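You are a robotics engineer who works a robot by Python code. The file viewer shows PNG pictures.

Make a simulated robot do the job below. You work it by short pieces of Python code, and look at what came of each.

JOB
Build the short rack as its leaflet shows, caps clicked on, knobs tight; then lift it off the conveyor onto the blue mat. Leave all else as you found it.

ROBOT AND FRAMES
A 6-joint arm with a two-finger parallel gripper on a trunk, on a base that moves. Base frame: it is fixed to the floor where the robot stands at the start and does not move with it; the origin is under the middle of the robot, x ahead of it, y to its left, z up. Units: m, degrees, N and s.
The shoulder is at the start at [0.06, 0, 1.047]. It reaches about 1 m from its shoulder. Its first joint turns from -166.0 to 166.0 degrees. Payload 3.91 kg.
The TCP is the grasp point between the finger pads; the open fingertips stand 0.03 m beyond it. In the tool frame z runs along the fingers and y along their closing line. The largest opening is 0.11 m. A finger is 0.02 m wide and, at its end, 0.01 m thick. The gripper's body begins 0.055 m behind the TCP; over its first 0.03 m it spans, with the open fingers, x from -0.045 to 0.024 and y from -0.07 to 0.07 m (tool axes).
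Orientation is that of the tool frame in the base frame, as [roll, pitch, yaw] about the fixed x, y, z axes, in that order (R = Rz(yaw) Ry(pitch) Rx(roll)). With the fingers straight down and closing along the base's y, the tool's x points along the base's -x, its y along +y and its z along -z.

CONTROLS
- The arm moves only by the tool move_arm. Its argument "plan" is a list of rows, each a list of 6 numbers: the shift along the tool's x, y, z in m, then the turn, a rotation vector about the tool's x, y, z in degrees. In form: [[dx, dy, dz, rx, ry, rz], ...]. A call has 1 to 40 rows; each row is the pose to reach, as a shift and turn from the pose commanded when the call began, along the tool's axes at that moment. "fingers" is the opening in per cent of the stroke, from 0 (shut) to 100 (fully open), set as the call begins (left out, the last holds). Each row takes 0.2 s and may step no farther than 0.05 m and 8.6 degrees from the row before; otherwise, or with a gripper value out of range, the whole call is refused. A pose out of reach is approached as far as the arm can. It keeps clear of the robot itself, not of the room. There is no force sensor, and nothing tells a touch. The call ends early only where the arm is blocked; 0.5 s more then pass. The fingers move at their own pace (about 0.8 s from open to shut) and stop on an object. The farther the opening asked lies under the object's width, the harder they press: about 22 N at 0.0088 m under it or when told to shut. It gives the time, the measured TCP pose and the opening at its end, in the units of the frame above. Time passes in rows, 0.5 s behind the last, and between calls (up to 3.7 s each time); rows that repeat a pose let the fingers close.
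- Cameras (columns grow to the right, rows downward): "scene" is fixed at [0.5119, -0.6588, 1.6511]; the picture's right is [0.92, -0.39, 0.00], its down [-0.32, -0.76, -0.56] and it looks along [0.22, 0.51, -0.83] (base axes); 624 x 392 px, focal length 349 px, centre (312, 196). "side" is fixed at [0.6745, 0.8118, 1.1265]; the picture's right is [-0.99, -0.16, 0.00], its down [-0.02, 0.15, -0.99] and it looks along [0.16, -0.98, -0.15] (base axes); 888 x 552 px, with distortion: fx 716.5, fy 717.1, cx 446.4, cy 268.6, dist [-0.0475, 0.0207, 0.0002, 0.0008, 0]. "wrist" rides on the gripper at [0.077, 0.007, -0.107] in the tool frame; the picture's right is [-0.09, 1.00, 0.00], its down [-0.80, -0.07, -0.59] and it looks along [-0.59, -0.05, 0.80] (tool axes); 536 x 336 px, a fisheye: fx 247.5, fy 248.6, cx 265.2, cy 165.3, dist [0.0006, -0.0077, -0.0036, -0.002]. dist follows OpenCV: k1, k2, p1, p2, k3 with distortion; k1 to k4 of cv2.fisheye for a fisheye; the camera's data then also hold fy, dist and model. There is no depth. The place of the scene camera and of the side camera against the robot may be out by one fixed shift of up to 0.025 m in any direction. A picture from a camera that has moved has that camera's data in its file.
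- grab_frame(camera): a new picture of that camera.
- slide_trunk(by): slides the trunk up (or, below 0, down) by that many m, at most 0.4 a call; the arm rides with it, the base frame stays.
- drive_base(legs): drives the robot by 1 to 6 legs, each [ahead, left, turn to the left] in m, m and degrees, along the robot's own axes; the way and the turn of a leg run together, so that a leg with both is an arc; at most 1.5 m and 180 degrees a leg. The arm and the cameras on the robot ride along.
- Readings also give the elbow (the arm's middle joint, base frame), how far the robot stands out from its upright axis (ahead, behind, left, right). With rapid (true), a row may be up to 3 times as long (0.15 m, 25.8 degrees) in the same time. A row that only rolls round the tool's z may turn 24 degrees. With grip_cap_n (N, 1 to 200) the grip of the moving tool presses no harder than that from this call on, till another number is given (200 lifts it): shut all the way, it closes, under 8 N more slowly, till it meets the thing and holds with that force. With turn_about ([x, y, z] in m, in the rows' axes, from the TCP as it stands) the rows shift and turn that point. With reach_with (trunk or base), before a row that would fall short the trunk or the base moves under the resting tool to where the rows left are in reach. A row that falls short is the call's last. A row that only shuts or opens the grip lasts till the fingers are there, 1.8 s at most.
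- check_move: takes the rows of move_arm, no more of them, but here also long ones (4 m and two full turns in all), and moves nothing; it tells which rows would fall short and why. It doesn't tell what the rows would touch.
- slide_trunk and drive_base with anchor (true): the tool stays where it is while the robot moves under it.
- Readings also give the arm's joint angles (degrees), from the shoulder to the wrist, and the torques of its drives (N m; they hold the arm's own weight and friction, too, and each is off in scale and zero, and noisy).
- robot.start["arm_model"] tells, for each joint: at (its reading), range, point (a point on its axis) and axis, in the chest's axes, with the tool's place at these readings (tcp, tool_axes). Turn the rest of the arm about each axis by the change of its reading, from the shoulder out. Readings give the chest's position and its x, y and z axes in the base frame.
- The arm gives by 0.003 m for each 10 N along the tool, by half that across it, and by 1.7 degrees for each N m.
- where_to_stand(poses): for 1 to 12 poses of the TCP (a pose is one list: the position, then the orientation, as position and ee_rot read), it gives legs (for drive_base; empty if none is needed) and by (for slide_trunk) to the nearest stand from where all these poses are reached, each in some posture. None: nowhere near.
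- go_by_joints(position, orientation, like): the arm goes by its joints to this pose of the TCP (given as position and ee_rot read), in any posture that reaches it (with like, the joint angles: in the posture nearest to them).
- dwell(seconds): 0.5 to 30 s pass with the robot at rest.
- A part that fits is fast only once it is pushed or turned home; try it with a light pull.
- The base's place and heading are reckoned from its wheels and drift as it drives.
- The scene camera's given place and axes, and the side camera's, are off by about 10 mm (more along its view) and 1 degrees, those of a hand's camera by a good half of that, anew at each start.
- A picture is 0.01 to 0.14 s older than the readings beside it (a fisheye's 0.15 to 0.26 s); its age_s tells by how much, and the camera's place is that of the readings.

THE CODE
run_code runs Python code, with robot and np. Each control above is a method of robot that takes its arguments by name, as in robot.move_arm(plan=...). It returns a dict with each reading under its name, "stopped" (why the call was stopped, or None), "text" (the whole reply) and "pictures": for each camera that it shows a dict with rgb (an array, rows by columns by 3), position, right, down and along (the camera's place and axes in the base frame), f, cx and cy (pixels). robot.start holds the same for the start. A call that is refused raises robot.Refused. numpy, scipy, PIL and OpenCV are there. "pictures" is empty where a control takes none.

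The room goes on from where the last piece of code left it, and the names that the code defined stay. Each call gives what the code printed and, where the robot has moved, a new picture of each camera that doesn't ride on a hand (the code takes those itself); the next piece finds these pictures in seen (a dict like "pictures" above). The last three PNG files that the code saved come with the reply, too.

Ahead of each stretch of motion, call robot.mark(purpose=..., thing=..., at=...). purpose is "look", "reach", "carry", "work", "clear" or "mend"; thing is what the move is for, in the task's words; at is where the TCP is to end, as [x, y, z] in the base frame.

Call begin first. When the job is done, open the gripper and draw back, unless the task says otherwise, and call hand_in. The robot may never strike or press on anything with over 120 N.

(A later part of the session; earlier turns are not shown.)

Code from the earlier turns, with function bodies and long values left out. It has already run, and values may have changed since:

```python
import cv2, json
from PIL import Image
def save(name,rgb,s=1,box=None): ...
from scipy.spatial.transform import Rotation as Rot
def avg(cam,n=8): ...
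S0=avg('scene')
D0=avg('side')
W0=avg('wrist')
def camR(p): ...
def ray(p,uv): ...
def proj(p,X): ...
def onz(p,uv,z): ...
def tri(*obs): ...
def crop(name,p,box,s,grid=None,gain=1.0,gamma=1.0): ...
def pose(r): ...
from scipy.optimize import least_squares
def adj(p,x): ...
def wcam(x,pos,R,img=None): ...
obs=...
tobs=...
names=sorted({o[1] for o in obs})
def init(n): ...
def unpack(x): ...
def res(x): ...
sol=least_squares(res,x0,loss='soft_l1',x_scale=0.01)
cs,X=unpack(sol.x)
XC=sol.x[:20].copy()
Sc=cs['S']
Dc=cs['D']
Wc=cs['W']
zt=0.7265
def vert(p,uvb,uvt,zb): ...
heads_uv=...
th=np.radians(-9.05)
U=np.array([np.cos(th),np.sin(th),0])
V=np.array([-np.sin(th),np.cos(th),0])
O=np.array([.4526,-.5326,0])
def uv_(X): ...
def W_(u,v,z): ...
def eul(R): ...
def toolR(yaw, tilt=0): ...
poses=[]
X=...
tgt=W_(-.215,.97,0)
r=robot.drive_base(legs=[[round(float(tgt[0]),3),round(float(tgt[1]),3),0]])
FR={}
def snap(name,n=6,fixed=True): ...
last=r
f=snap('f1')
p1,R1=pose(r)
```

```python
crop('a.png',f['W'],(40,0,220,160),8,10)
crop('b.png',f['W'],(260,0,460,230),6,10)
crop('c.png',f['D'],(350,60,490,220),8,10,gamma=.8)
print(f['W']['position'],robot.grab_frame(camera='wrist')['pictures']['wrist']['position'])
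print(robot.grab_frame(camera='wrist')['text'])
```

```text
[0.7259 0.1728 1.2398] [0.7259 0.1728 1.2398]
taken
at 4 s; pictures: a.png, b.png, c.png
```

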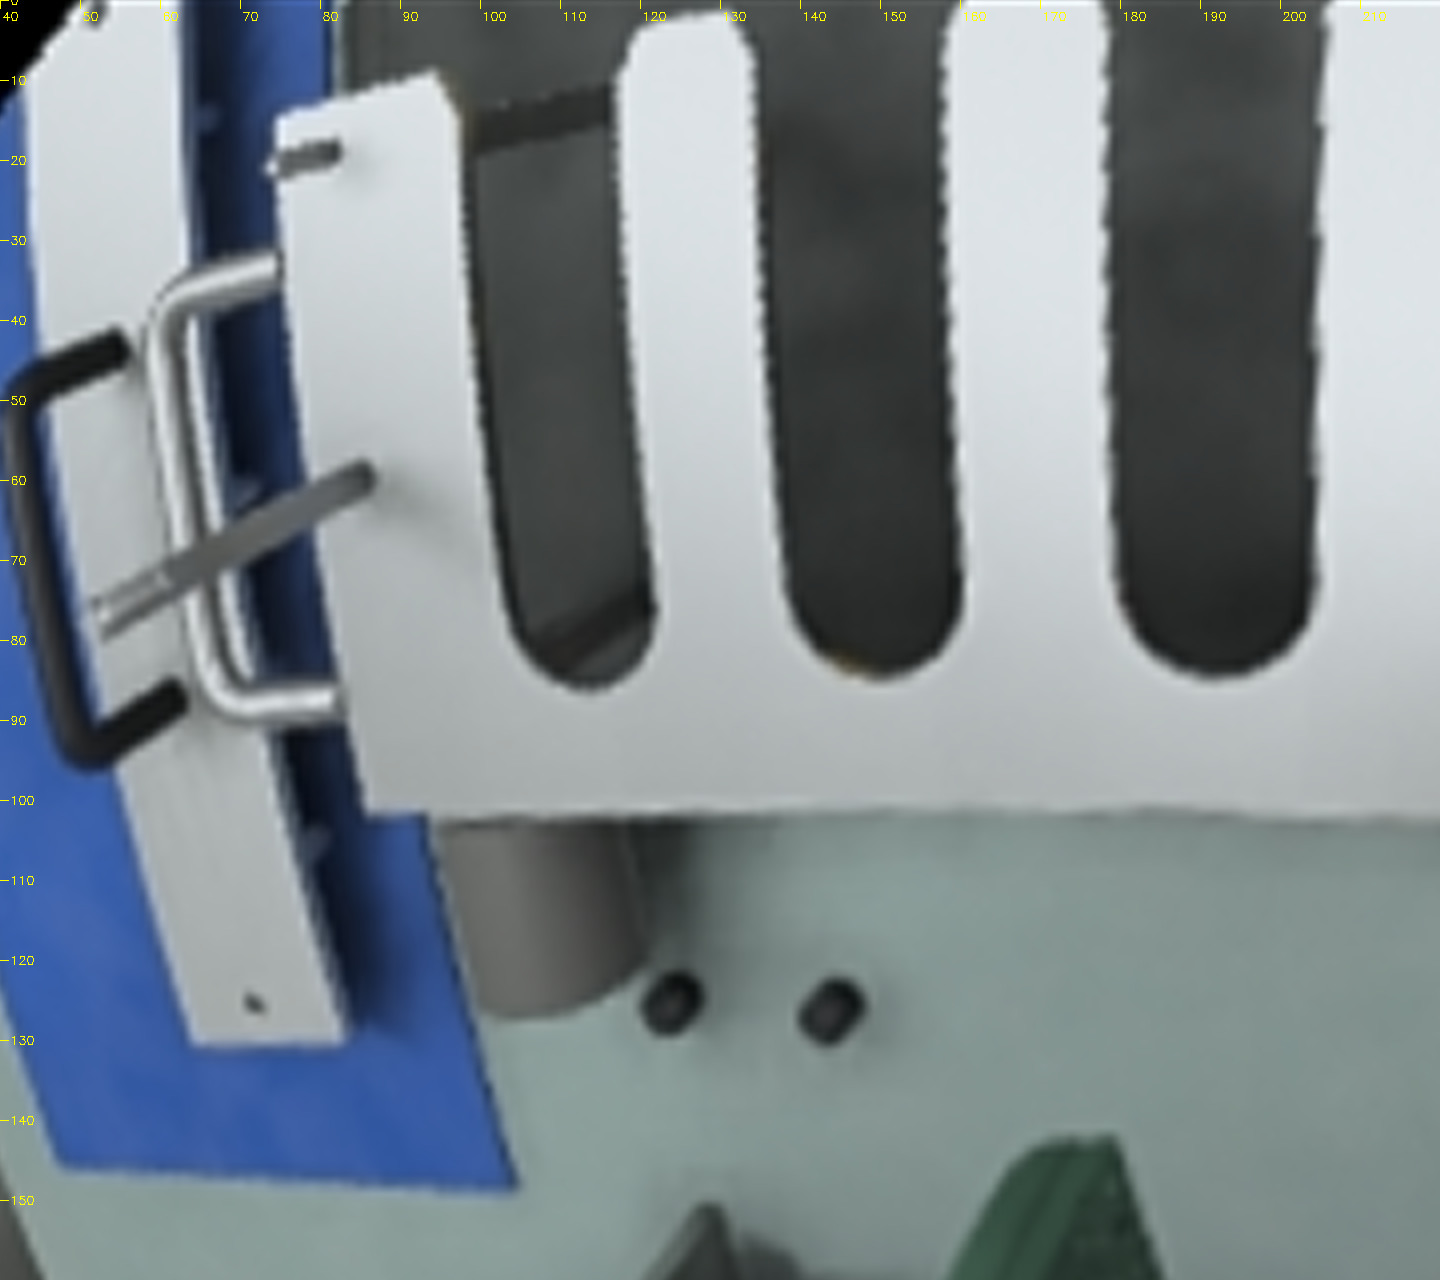

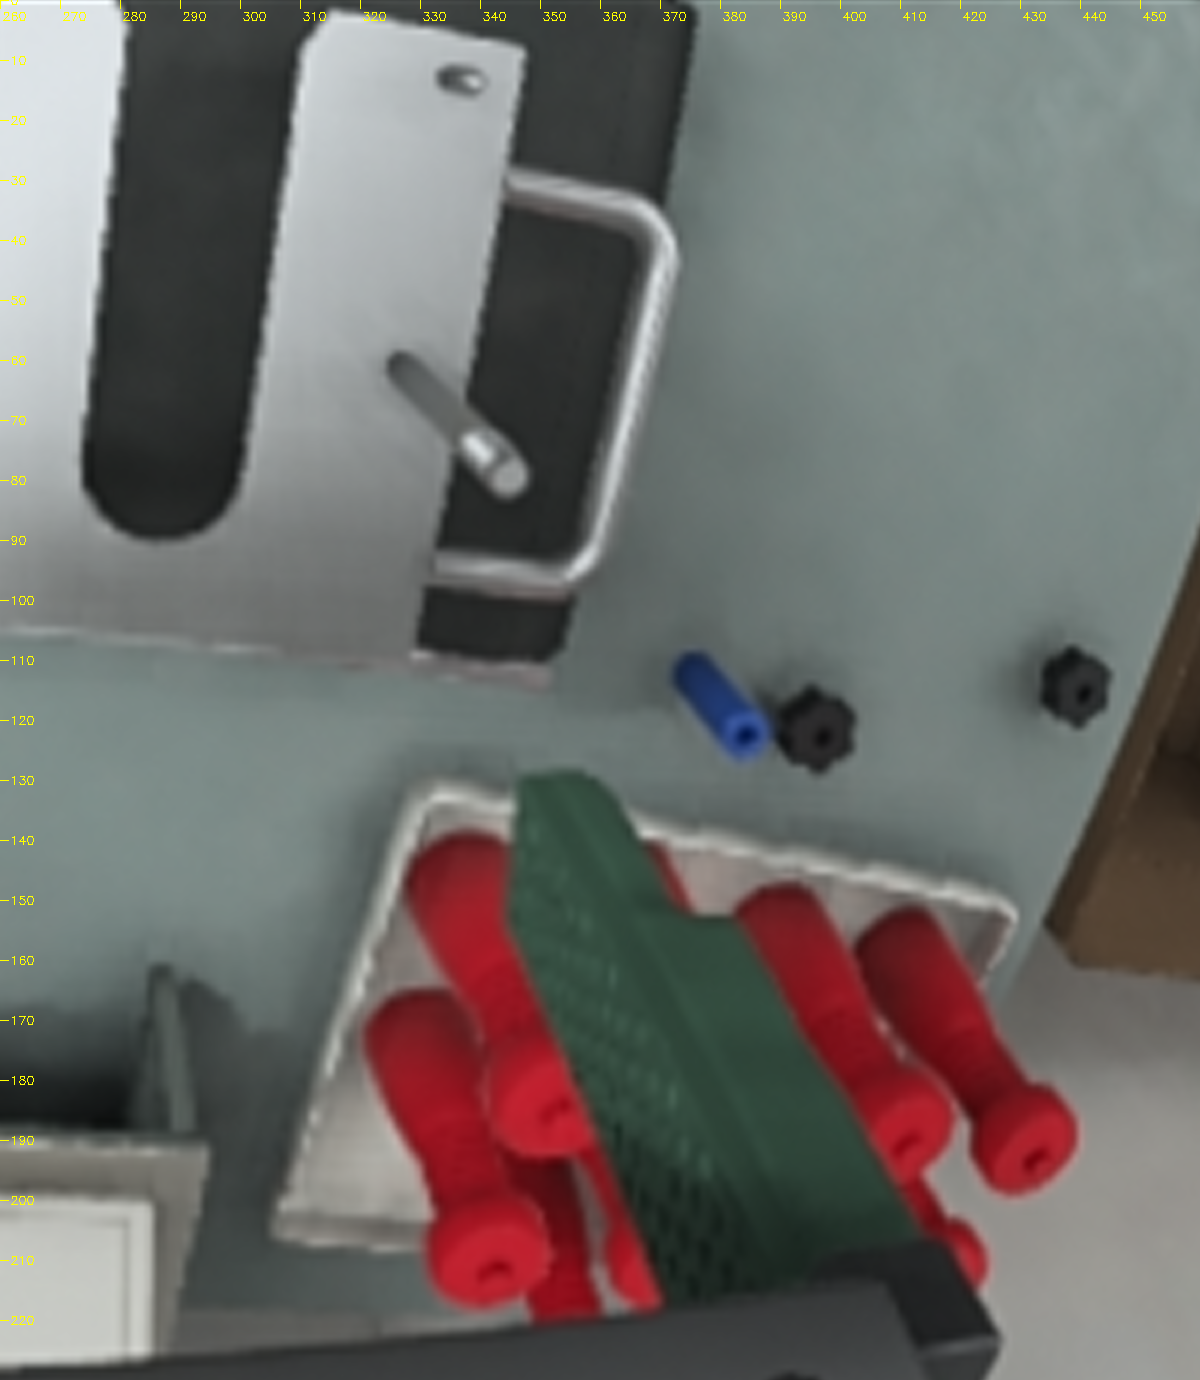

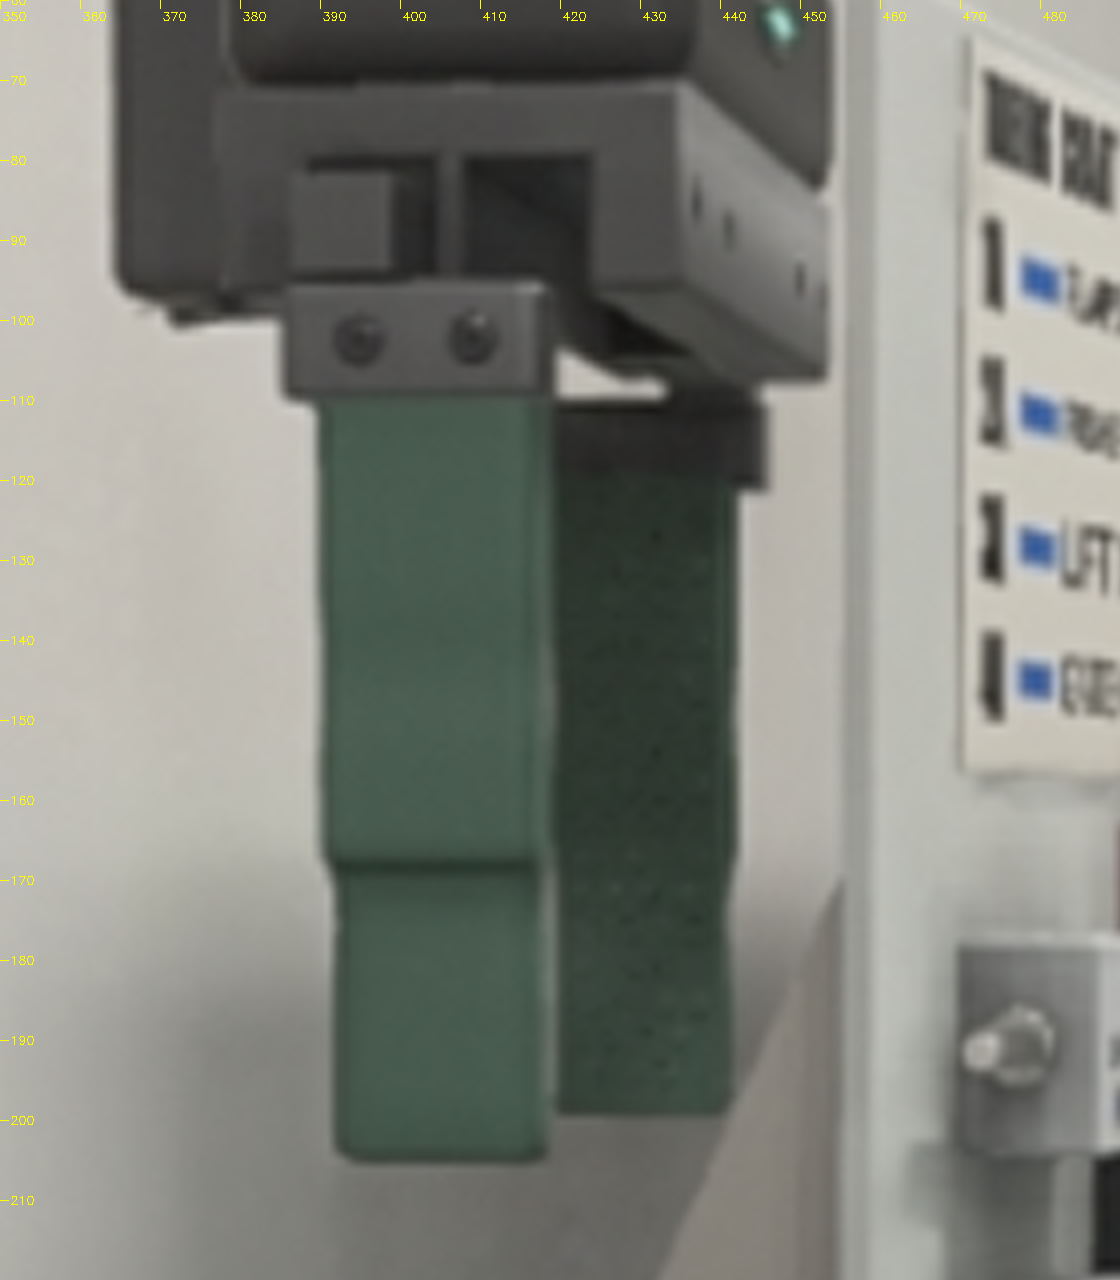

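```python
FR['f0']={'W':W0,'S':S0,'D':D0,'r':{k:v for k,v in robot.start.items() if k!='pictures'}}
FR['f0']['stand']=0; FR['f1']['stand']=1
Rm=Rot.from_matrix([camR(FR[k]['W'])@pose(FR[k]['r'])[1] for k in('f0','f1')]).mean().as_matrix()
WN=dict(position=np.array([.077,.006,-.107]),R=Rm)
def fpose(f):
    if 'pose' in f: return f['pose']
    p,R=pose(f['r']); Rc=Rot.from_matrix(camR(f['W']).T@WN['R']).as_matrix(); pc=f['W']['position']-Rc@WN['position']
    return (p+pc)/2,Rot.from_matrix([R,Rc]).mean().as_matrix()
OBS=[(c,'f0',k,uv) for c,k,uv in obs if not(c=='W' and k in('footFR','knob1')) and k!='knob1']
OBS+=[('W','f1',k,uv) for k,uv in dict(studR_base=(85,59.6),studR_top=(52,77.6),studL_base=(327,61),studL_top=(344.7,79.3),pinR_base=(81,18.7),pinR_top=(73.8,20.9),pinL_base=(334.8,13),pinL_top=(340,13.8),
 plate_cornerBR=(85.6,101.6),platehole2=(71.7,125.4),mat_c3=(104.6,149),mat_c4=(47,145.7),sleeveL_top=(384.3,122.4),h4=(432.8,194),h5=(342.4,212.6),h3=(411,191.2),h1=(353.3,185.5),plate_cornerFL=(347.6,8),plate_cornerFR=(74.3,14.6),knob1=(440.6,115.6),knob2=(397,122.8)).items()]
OBS+=[('S','f0','sleeveL_top',(298.4,60.8)),('S','f0','h4',(318.7,10.8)),('S','f0','h5',(353,42.7)),('S','f0','h3',(322.7,21.3)),('S','f0','h1',(332.2,45.6)),('D','f0','h1',(43.7,511.3)),('D','f0','plate_cornerFL',(503,448.7)),('S','f0','knob1',(281,41.7))]
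OBS=[o for o in OBS if o[2] not in('knob2','plate_cornerFR')]
TOBS=[(c,'f0',t,uv) for c,t,uv in tobs]+[('D','f1',(-.01,-.055,.03),(419.3,199.3)),('D','f1',(.01,-.055,.03),(441.7,199.3)),('D','f1',(-.01,.063,.03),(391.8,205.3)),('D','f1',(.01,.059,.03),(418,205.3))]
SAMEZ=[('mat_c','mat_c2'),('mat_c','mat_c3'),('mat_c','mat_c4'),('table_c','table_FL'),('studL_top','studR_top'),('studL_base','studR_base'),('pinL_top','pinR_top'),('pinL_base','pinR_base'),('pinL_base','studL_base'),('plate_cornerBR','studR_base'),('plate_cornerFL','studL_base'),('barhole_R','barhole_L'),('platehole','platehole2'),('pl_c1','platehole'),('pl_c2','platehole'),('h1','h3'),('h1','h4'),('h1','h5')]
VERT=[(a+'_top',a+'_base') for a in('studL','studR','pinL','pinR')]
PT={n:X0 for n,X0 in zip(names,X)} if len(X)==len(names) else {}
REF=1
def BA(verbose=True,f_scale=1.5):
    global Sc,Dc,XC,PT,FP,ODO
    nm=sorted({o[2] for o in OBS}); ix={n:i for i,n in enumerate(nm)}
    fs=sorted({o[1] for o in OBS if o[0]=='W'}|{o[1] for o in TOBS if o[0]!='W'}); fi={n:i for i,n in enumerate(fs)}
    sts=sorted({FR[k]['stand'] for k in fs}-{REF}); si={s:i for i,s in enumerate(sts)}
    base={k:fpose(FR[k]) for k in fs}
    a=20; b=a+3*len(sts); c_=b+6*len(fs)
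    def fr(x,k):
        p,R=base[k]; d=x[b+6*fi[k]:b+6*fi[k]+6]
        p=p+d[:3]; R=Rot.from_rotvec(d[3:]).as_matrix()@R
        s=FR[k]['stand']
        if s!=REF:
            o=x[a+3*si[s]:a+3*si[s]+3]; Rz=Rot.from_rotvec([0,0,o[2]]).as_matrix(); c=np.array([*FR[k]['r']['robot x, y, heading'][:2],0])
            p=Rz@(p-c)+c+[o[0],o[1],0]; R=Rz@R
        return p,R
    def cams(x):
        P={k:fr(x,k) for k in fs}
        C={('W',k):wcam(x[12:18],*P[k]) for k in fs}; C['S']=adj(S0,x[:6]); C['D']=adj(D0,x[6:12]); return P,C
    def key(c,k): return ('W',k) if c=='W' else c
    groups={}
    for i,(c,k,n,uv) in enumerate(OBS): groups.setdefault(key(c,k),[]).append((ix[n],uv))
    def res(x):
        P,C=cams(x); X=x[c_:].reshape(-1,3); r=[]
        for g,l in groups.items(): r.append(((proj(C[g],X[[i for i,_ in l]])-np.array([u for _,u in l]))/0.5).ravel())
        for c,k,t,uv in TOBS:
            t=np.array(t); t=t+np.array([np.sign(t[0])*x[18],0,x[19]])
            p,R=P[k]; r.append((proj(C[key(c,k)],p+R@t)[0]-uv)/0.6)
        r+=[x[:3]/.018,x[3:6]/.015,x[6:9]/.018,x[9:12]/.015,x[12:15]/.006,x[15:18]/.009,[x[18]/.001,x[19]/.001]]
        r.append((x[a:b].reshape(-1,3)/[.01,.01,.012]).ravel())
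        r.append((x[b:c_].reshape(-1,6)/[.0008,.0008,.0006,.0017,.0017,.0017]).ravel())
        r.append([(X[ix[m],2]-X[ix[n],2])/.0005 for m,n in SAMEZ if m in ix and n in ix])
        for m,n in VERT:
            if m in ix and n in ix: r.append((X[ix[m]]-X[ix[n]])[:2]/.0004)
        return np.concatenate([np.ravel(q) for q in r])
    x0=np.r_[XC,np.zeros(c_-a)]
    P,C=cams(np.r_[x0,0])
    X0=[]
    for n in nm:
        if n in PT: X0.append(PT[n])
        else: X0.append(tri(*[(C[key(c,k)],uv) for c,k,m,uv in OBS if m==n])[0])
    s=least_squares(res,np.r_[x0,np.ravel(X0)],loss='soft_l1',f_scale=f_scale,x_scale=0.01)
    x=s.x; P,C=cams(x); XC=x[:20].copy(); Sc,Dc=C['S'],C['D']; PT.update({n:x[c_:].reshape(-1,3)[ix[n]] for n in nm}); FP=P
    ODO={s_:x[a+3*i:a+3*i+3] for s_,i in si.items()}
    cov=np.linalg.pinv(s.jac.T@s.jac); sd=np.sqrt(np.diag(cov))
    print('cost',s.cost,'XC',XC,'sdW',sd[12:18],'odo',ODO)
    for k in fs: print(k,x[b+6*fi[k]:b+6*fi[k]+6])
    if verbose:
        for n in nm: print(n,PT[n],(sd[c_+3*ix[n]:][:3]*1000).round(1),[(c+k[1:] if c=='W' else c,np.round(proj(C[key(c,k)],PT[n])[0]-uv,1).tolist()) for c,k,m,uv in OBS if m==n])
        for c,k,t,uv in TOBS: print(c,k,t,(proj(C[key(c,k)],P[k][0]+P[k][1]@np.array(t))[0]-uv).round(1))
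PT={n:v for n,v in zip(names,unpack(sol.x)[1])}; PT.pop('knob1')
BA()
```

```text
cost 29.63907300182942 XC [ 0.0095 -0.0115 -0.0086 -0.0229 -0.0051 -0.0135  0.0101 -0.0404  0.0043
 -0.0122  0.0026 -0.0049  0.0099  0.0031  0.0012 -0.0006 -0.0081 -0.0018
 -0.0002 -0.    ] sdW [0.0006 0.0005 0.0011 0.0019 0.0029 0.003 ] odo {0: array([ 0.0057,  0.003 , -0.0025])}
f0 [ 0.      0.      0.0001 -0.0004  0.0019 -0.0001]
f1 [-0.0001  0.     -0.0001  0.0003 -0.0025  0.0002]
barhole_L [0.6181 0.2774 0.7493] [2.  2.6 2.4] [('W0', [-0.0, -0.1]), ('S', [0.1, -0.1])]
barhole_R [ 0.5636 -0.0607  0.7492] [1.9 2.2 2.4] [('S', [0.1, 0.1]), ('D', [-0.1, -0.1]), ('W0', [0.1, -0.2])]
footFR [ 0.6748 -0.077   0.7964] [1.6 2.3 2.2] [('S', [0.1, -0.0]), ('D', [0.0, 0.0])]
h1 [1.0535 0.3326 0.8798] [2.1 1.7 2. ] [('W1', [0.2, 1.2]), ('S', [-0.2, 0.2]), ('D', [0.1, 0.1])]
h3 [1.0854 0.4835 0.8798] [2.5 2.7 2.1] [('W1', [0.1, 0.2]), ('S', [-0.2, 0.4])]
h4 [1.1036 0.5572 0.8798] [2.7 3.1 2.1] [('W1', [0.0, -0.1]), ('S', [0.2, -0.0])]
h5 [1.1309 0.3194 0.8798] [2.5 2.  2.1] [('W1', [0.0, 0.1]), ('S', [-0.1, 0.1])]
knob1 [0.9589 0.6152 0.7484] [4.5 8.6 8.2] [('W1', [0.0, -0.2]), ('S', [0.3, -0.2])]
mat_c [ 0.5212 -0.223   0.7302] [2.3 2.8 2.5] [('S', [0.0, 0.1]), ('D', [0.1, -0.2]), ('W0', [0.1, 0.1])]
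mat_c2 [ 0.4789 -0.4836  0.7304] [2.9 3.9 2.5] [('S', [0.2, -0.2]), ('D', [0.1, 0.3]), ('W0', [-0.3, -0.0])]
mat_c3 [ 1.0039 -0.3019  0.7302] [2.8 3.1 2.5] [('S', [0.1, -0.1]), ('W1', [-0.1, -0.1])]
mat_c4 [ 0.9607 -0.5624  0.7303] [3.3 4.2 2.5] [('S', [-0.0, 0.1]), ('W1', [0.1, 0.0])]
pinL_base [0.7271 0.2603 0.9302] [1.1 1.1 1.6] [('S', [0.0, 0.2]), ('D', [-0.0, -0.0]), ('W1', [0.4, 0.1])]
pinL_top [0.7271 0.2604 0.9489] [1.  1.1 1.5] [('S', [-0.4, -0.1]), ('D', [0.0, 0.1]), ('W1', [-0.4, 0.1])]
pinR_base [ 0.6717 -0.0776  0.9304] [1.4 1.8 1.6] [('S', [-0.1, -0.2]), ('D', [-0.2, 0.2]), ('W1', [0.1, -0.1])]
pinR_top [ 0.6717 -0.0775  0.9488] [1.4 1.8 1.5] [('S', [-0.2, 0.4]), ('D', [-0.3, -0.1]), ('W1', [-0.4, -0.2])]
pl_c1 [ 0.5521 -0.2665  0.7625] [2.3 2.9 2.3] [('S', [0.2, 0.0]), ('W0', [0.1, 0.5]), ('D', [0.4, -0.1])]
pl_c2 [ 0.5405 -0.3442  0.7627] [2.4 3.2 2.3] [('S', [0.3, -0.0]), ('W0', [0.0, -0.1]), ('D', [0.1, 0.0])]
plate_cornerBR [ 0.8002 -0.1125  0.93  ] [1.4 2.1 1.6] [('S', [0.3, 0.3]), ('D', [0.3, -0.4]), ('W1', [0.7, 0.1])]
plate_cornerFL [0.7196 0.2762 0.9302] [1.1 1.2 1.6] [('W1', [-0.0, -0.0]), ('D', [-0.0, 0.1])]
platehole [ 0.5608 -0.3082  0.7626] [2.3 3.1 2.3] [('S', [-0.3, -0.1]), ('D', [-0.2, 0.2]), ('W0', [-0.2, -0.1])]
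platehole2 [ 0.8998 -0.3572  0.7627] [2.6 3.1 2.3] [('W0', [0.1, -0.3]), ('S', [0.1, -0.0]), ('W1', [-0.1, 0.2])]
sleeveL_top [0.9597 0.4239 0.7833] [3.1 3.7 5.2] [('W1', [-0.0, -0.2]), ('S', [0.2, -0.2])]
studL_base [0.7899 0.25   0.9301] [1.  1.  1.6] [('S', [-0.0, 0.0]), ('D', [0.2, -0.3]), ('W0', [-0.9, -0.3]), ('W1', [0.1, 0.3])]
studL_top [0.7899 0.2499 1.0079] [0.9 1.  1.3] [('S', [0.0, -0.2]), ('D', [0.3, 0.5]), ('W0', [0.2, 0.3]), ('W1', [0.1, 0.3])]
studR_base [ 0.7347 -0.0881  0.93  ] [1.3 1.8 1.6] [('S', [-0.3, -0.1]), ('D', [-0.1, 0.0]), ('W1', [0.0, -0.0])]
studR_top [ 0.7347 -0.0881  1.0077] [1.3 1.8 1.3] [('S', [-0.2, -0.5]), ('D', [0.1, 0.2]), ('W1', [-0.4, 0.4])]
table_FL [0.6597 0.7199 0.7271] [3.  5.4 2.7] [('S', [0.1, -0.1]), ('W0', [-0.1, -0.1])]
table_c [ 0.4572 -0.532   0.727 ] [3.1 4.2 2.7] [('S', [-0.2, 0.2]), ('W0', [0.3, -0.4]), ('D', [-0.5, -0.3])]
W f0 (0.01, -0.055, 0.03) [-0.2 -1. ]
W f0 (-0.01, -0.055, 0.03) [0.2 0.3]
W f0 (0.01, 0.055, 0.03) [-0.  -0.8]
W f0 (-0.01, 0.055, 0.03) [-0.2  0.3]
D f0 (-0.01, -0.055, 0.03) [0.6 0.2]
D f0 (0.01, -0.055, 0.03) [0.2 0.1]
D f0 (-0.01, 0.06, 0.03) [0.  0.1]
D f0 (0.01, 0.06, 0.03) [-0.2  0.1]
S f0 (-0.01, -0.065, 0.03) [ 0.9 -0.3]
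S f0 (0.01, -0.065, 0.03) [-0.5  0.3]
D f1 (-0.01, -0.055, 0.03) [-0.2 -0.3]
D f1 (0.01, -0.055, 0.03) [-1.4 -0. ]
D f1 (-0.01, 0.063, 0.03) [-0.3 -0.2]
D f1 (0.01, 0.059, 0.03) [-0.  -0.1]
at 4 s; pictures: none, as the robot has not moved
```

```python
def WC(k): return wcam(XC[12:18],*FP[k],img=FR[k]['W']['rgb']) if k in FP else wcam(XC[12:18],*fpose(FR[k]),img=FR[k]['W']['rgb'])
def SC(k): q=dict(Sc); q['rgb']=FR[k]['S']['rgb']; return q
def DC(k): q=dict(Dc); q['rgb']=FR[k]['D']['rgb']; return q
def setrack():
    global RC,RU,RV,RYAW
    RC=(PT['studL_base']+PT['studR_base'])/2
    d=(PT['studL_base']-PT['studR_base']+PT['pinL_base']-PT['pinR_base']); d[2]=0; RV=d/np.linalg.norm(d); RU=np.array([RV[1],-RV[0],0]); RYAW=np.degrees(np.arctan2(RU[1],RU[0]))
setrack(); print(RC,RYAW)
def RK(a,b,z=0): return RC+a*RU+b*RV+np.array([0,0,z])
def rk(X): X=np.array(X)-RC; return np.array([X@RU,X@RV,X[2]])
def ortho(name,cam,C,ex,ey,hx,hy,res=.0003,step=.01,gamma=1,marks=()):
    xs=np.arange(-hx,hx,res); ys=np.arange(-hy,hy,res); gx,gy=np.meshgrid(xs,ys)
    P=C+gx[...,None]*ex+gy[...,None]*ey
    uv=proj(cam,P.reshape(-1,3)).reshape(*gx.shape,2).astype(np.float32)
    im=cv2.remap(np.asarray(cam['rgb'],np.float32),uv[...,0],uv[...,1],cv2.INTER_CUBIC)
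    raw=im.copy()
    im=(255*np.clip(im/255,0,1)**gamma).astype(np.uint8)
    if step:
      for t in np.arange(-int(hx/step),int(hx/step)+1)*step:
        u=int(round((t+hx)/res)); cv2.line(im,(u,0),(u,8),(255,255,0),1); cv2.putText(im,'%d'%round(t*1000),(u-8,20),0,.35,(255,255,0),1)
      for t in np.arange(-int(hy/step),int(hy/step)+1)*step:
        u=int(round((t+hy)/res)); cv2.line(im,(0,u),(8,u),(255,255,0),1); cv2.putText(im,'%d'%round(t*1000),(10,u+4),0,.35,(255,255,0),1)
    for m in marks:
        c=(int(round((m[0]+hx)/res*16)),int(round((m[1]+hy)/res*16)))
        if len(m)>2: cv2.circle(im,c,int(m[2]/res*16),(0,255,0),1,cv2.LINE_AA,4)
        else: cv2.drawMarker(im,(c[0]//16,c[1]//16),(0,255,0),0,10,1)
    if name: Image.fromarray(im).save(name)
    return im,raw,xs,ys
im,raw,xs,ys=ortho('a.png',WC('f1'),RC,RV,RU,.24,.09)
g=raw.mean(2)
for a in(-.05,-.03,0,.02):
    row=g[np.argmin(abs(ys-a))-8:np.argmin(abs(ys-a))+8].mean(0); s=row-135
    i=np.where(s[:-1]*s[1:]<0)[0]; e=xs[i]+s[i]/(s[i]-s[i+1])*.0003; print(a,(e[abs(e)<.15]*1000).round(1))
for b in(-.118,-.059,0,.059,.118):
    col=g[:,np.argmin(abs(xs-b))-4:np.argmin(abs(xs-b))+4].mean(1); s=col-115
    i=np.where(s[:-1]*s[1:]<0)[0]; print(b,(ys[i]*1000).round(1))
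print([rk(PT[n]) for n in('pinL_base','pinR_base','plate_cornerBR','plate_cornerFL','footFR')])
h=PT['h1']; d=h-Sc['position']; d[2]=0; d/=np.linalg.norm(d); ex=np.array([d[1],-d[0],0])
i1=ortho(None,SC('f0'),np.array([h[0],h[1],.80]),ex,np.array([0,0,-1.]),.05,.11,.00025)[0]
h=PT['h4']; d=h-WC('f1')['position']; d[2]=0; d/=np.linalg.norm(d); ex=np.array([d[1],-d[0],0])
i2=ortho(None,WC('f1'),np.array([h[0],h[1],.80]),ex,np.array([0,0,-1.]),.05,.11,.00025)[0]
h=PT['h1']; d=h-Dc['position']; d[2]=0; d/=np.linalg.norm(d); ex=np.array([d[1],-d[0],0])
i3=ortho(None,DC('f1'),np.array([h[0],h[1],.80]),ex,np.array([0,0,-1.]),.05,.11,.00025)[0]
Image.fromarray(np.hstack([i1,i2,i3])).save('b.png')
```

```text
[0.7623 0.081  0.9301] -9.28676761215301
-0.05 [-140.2 -106.1  -78.6  -44.7  -17.1   16.5   44.7   78.2  105.7  140.3]
-0.03 [-140.3 -105.9  -78.9  -44.7  -17.3   16.6   44.3   78.5  105.7  140.4]
0 [-140.6 -106.   -79.   -44.4  -17.1   16.8   43.8   78.4  105.6  141.1]
0.02 [-141.  -105.8  -79.1  -44.2  -17.4   16.9   43.9   79.   105.3  141.1]
-0.118 [44.7 70.8]
-0.059 [45.3]
0 [45.6]
0.059 [45.6]
0.118 [45.6]
[array([-0.0637,  0.1713,  0.0001]), array([-0.0638, -0.1711,  0.0003]), array([ 0.0686, -0.1848, -0.    ]), array([-0.0736,  0.1858,  0.0001]), array([-0.0608, -0.17  , -0.1336])]
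at 4 s; pictures: a.png, b.png
```

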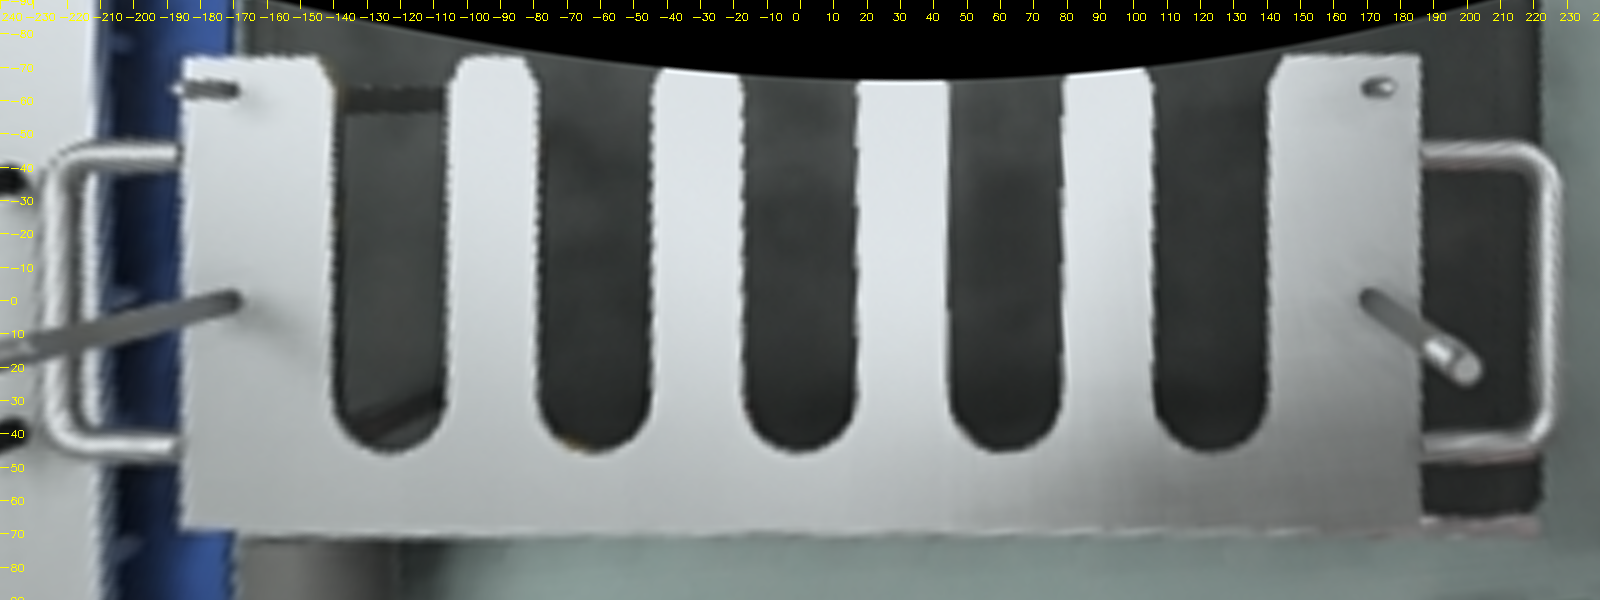

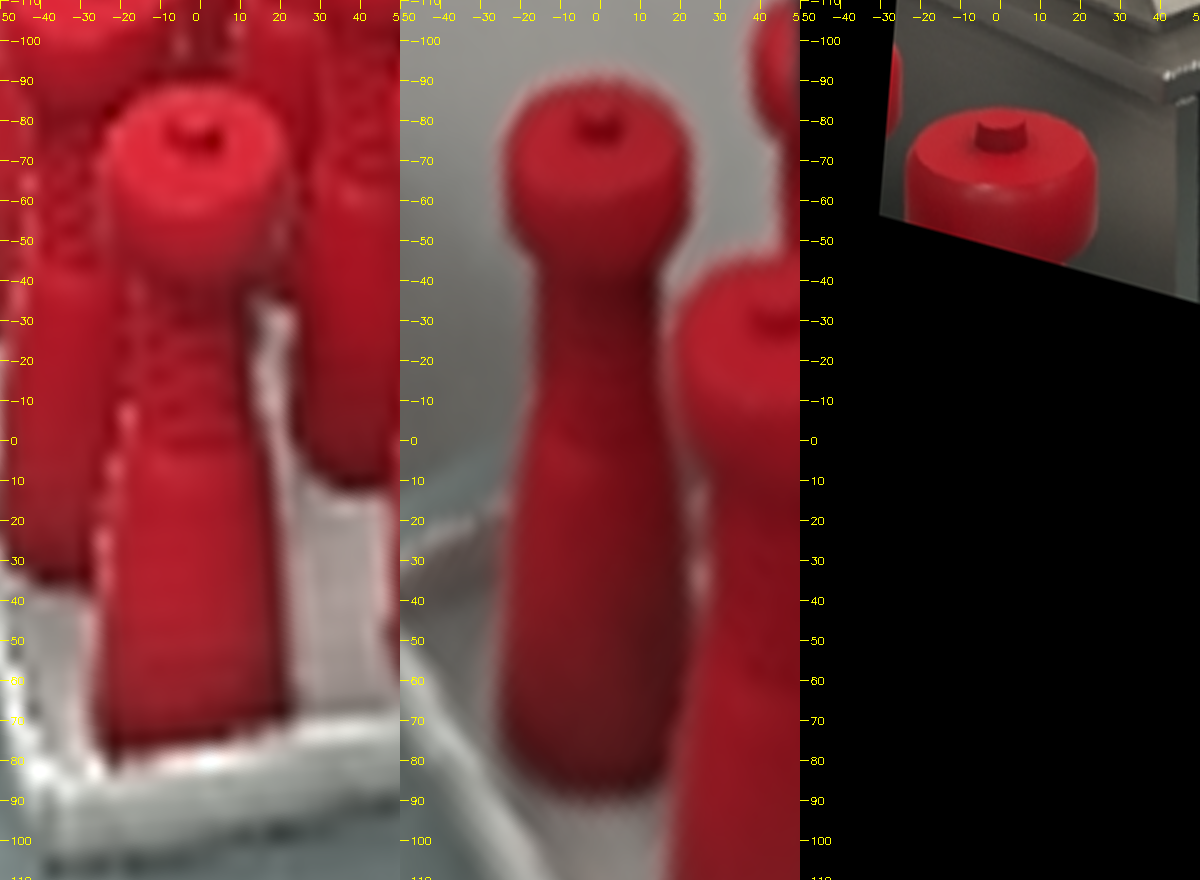

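```python
from scipy.spatial.transform import Slerp
CMD=[FP['f1'][0].copy(),FP['f1'][1].copy()]
LOG=[]
def path(wps,start=None,vmax=.235,acc=.45,wmax=38,v_end=None):
    """wps: (pos,R or None,blend radius,speed cap of the leg). Returns poses at 0.2 s steps."""
    p,R=start or CMD
    P=[np.array(p,float)];Rs=[R];B=[0];Vc=[]
    for w in wps:
        w=list(w)+[None]*(4-len(w))
        P.append(np.array(w[0],float));Rs.append(Rs[-1] if w[1] is None else w[1]);B.append(w[2] or 0);Vc.append(w[3] or vmax)
    n=len(P)-1; L=[np.linalg.norm(P[i+1]-P[i]) for i in range(n)]
    sl=Slerp(np.arange(n+1),Rot.from_matrix(Rs))
    lin=lambda s:np.array([np.interp(s,np.arange(n+1),np.array(P)[:,k]) for k in range(3)]).T
    pts=[];ss=[]
    cur=0.
    for i in range(1,n+1):
        if i<n and B[i]>0:
            fa=min(B[i]/max(L[i-1],1e-6),i-cur); fb=min(B[i]/max(L[i],1e-6),1.0 if (i+1==n or B[i+1]==0) else (B[i]/(B[i]+B[i+1]) if B[i]+B[i+1]>L[i] else 1.))
        else: fa=fb=0
        s=np.linspace(cur,i-fa,60); pts.append(lin(s)); ss.append(s)
        if fa>0 or fb>0:
            t=np.linspace(0,1,60)[:,None]; A,C=lin(np.array([i-fa,i+fb]))
            pts.append((1-t)**2*A+2*t*(1-t)*P[i]+t*t*C); t=t[:,0]; ss.append((1-t)**2*(i-fa)+2*t*(1-t)*i+t*t*(i+fb))
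        cur=i+fb
    pts=np.vstack(pts);ss=np.clip(np.concatenate(ss),0,n); rr=sl(ss)
    dl=np.linalg.norm(np.diff(pts,axis=0),axis=1); da=np.degrees((rr[1:]*rr[:-1].inv()).magnitude())
    ds=np.maximum(dl,da/wmax*vmax); keep=np.r_[True,ds>1e-9]; pts=pts[keep];ss=ss[keep];ds=ds[ds>1e-9]
    v=np.array(Vc)[np.minimum(ss.astype(int),n-1)].astype(float); v[0]=.02; v[-1]=v_end or .008
    for i in range(1,len(v)): v[i]=min(v[i],np.sqrt(v[i-1]**2+2*acc*ds[i-1]))
    for i in range(len(v)-2,-1,-1): v[i]=min(v[i],np.sqrt(v[i+1]**2+2*acc*.7*ds[i]))
    T=np.r_[0,np.cumsum(2*ds/(v[1:]+v[:-1]))]; N=max(1,int(np.ceil(T[-1]/.2))); tt=np.linspace(0,T[-1],N+1)[1:]
    pp=np.array([np.interp(tt,T,pts[:,k]) for k in range(3)]).T; RR=sl(np.interp(tt,T,ss)).as_matrix()
    return list(zip(pp,RR))
def rows(poses,start=None):
    p,R=start or CMD
    return [[float(round(x,5)) for x in np.r_[R.T@(q-p),Rot.from_matrix(R.T@Q).as_rotvec(degrees=True)]] for q,Q in poses]
def run(poses,fingers=None,quiet=False,**kw):
    global last
    if fingers is not None: kw['fingers']=float(np.clip(fingers/.11*100,0,100))
    assert len(poses)<=40,len(poses)
    r=robot.move_arm(plan=rows(poses),**kw); last=r
    CMD[0],CMD[1]=poses[-1][0].copy(),poses[-1][1].copy()
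    p,R=pose(r); e=p-CMD[0]; er=Rot.from_matrix(R@CMD[1].T).as_rotvec(degrees=True)
    LOG.append((r['clock'],CMD[0].copy(),CMD[1].copy(),e,er,r['joint angles'],r['joint torques'],r['finger_gap']))
    if not quiet: print('t',r['clock'],'n',len(poses),'pos',p,'err mm',(e*1000).round(1),'deg',er.round(2),'gap',r['finger_gap'],'q',r['joint angles'],'trunk',r['trunk travel left (down, up)'][1])
    if r['stopped']: print('STOPPED',r['text']); raise RuntimeError(r['stopped'])
    return r
def go(wps,fingers=None,hold=0,pk={},**kw): return run([tuple(CMD)]*hold+path(wps,**pk),fingers,**kw)
def grip(w,**kw): return run([tuple(CMD)],w,**kw)
def chk(poses): 
    return robot.check_move(plan=rows(poses))['text']
Z=np.array([0,0,1.])
STAND=1
_snap=snap
def snap(name,n=6,fixed=True):
    d=_snap(name,n,fixed); d['stand']=STAND; d['cmd']=(CMD[0].copy(),CMD[1].copy()); return d
HEADS=onz(Sc,[(332.2,45.6),(325.2,34.9),(322.7,21.3),(318.7,10.8),(353,42.7),(346.5,30.6),(341.9,19.9),(337.7,8.6),(366.5,29.1),(360.9,17.9)],.8798); print(HEADS)
Rp=toolR(RYAW)
h=HEADS[0]; hov=np.array([h[0],h[1],.975])
ps=path([(hov+Z*.12+[-.03,-.02,0],Rp,.1),(hov,Rp)])
print(len(ps),chk(ps))
print(chk([(np.array([*HEADS[9][:2],.887]),Rp),(np.array([*HEADS[9][:2],.98]),Rp)]))
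robot.mark(purpose='reach',thing='red pin 1',at=[float(h[0]),float(h[1]),.887])
run(ps,.064)
f=snap('f2')
crop('a.png',f['W'],(100,0,536,240),3.6,20)
crop('b.png',f['D'],(0,250,300,552),4,20)
```

```text
[[1.0546 0.3335 0.8798]
 [1.0587 0.4021 0.8798]
 [1.087  0.4856 0.8798]
 [1.1028 0.5574 0.8798]
 [1.1318 0.32   0.8798]
 [1.1439 0.3961 0.8798]
 [1.1593 0.4659 0.8798]
 [1.1791 0.5431 0.8798]
 [1.2179 0.3759 0.8798]
 [1.2336 0.4499 0.8798]]
11 every row is in reach
every row is in reach
t 6.7 n 11 pos [1.0545 0.3347 0.9769] err mm [-0.1  1.2  1.9] deg [ 0.05  0.3  -0.11] gap 0.0639 q [5.3, 49.5, 0.0, 62.6, 0.0, 68.0, 4.6] trunk 0.078
at 7 s; pictures: scene, side, a.png, b.png
```

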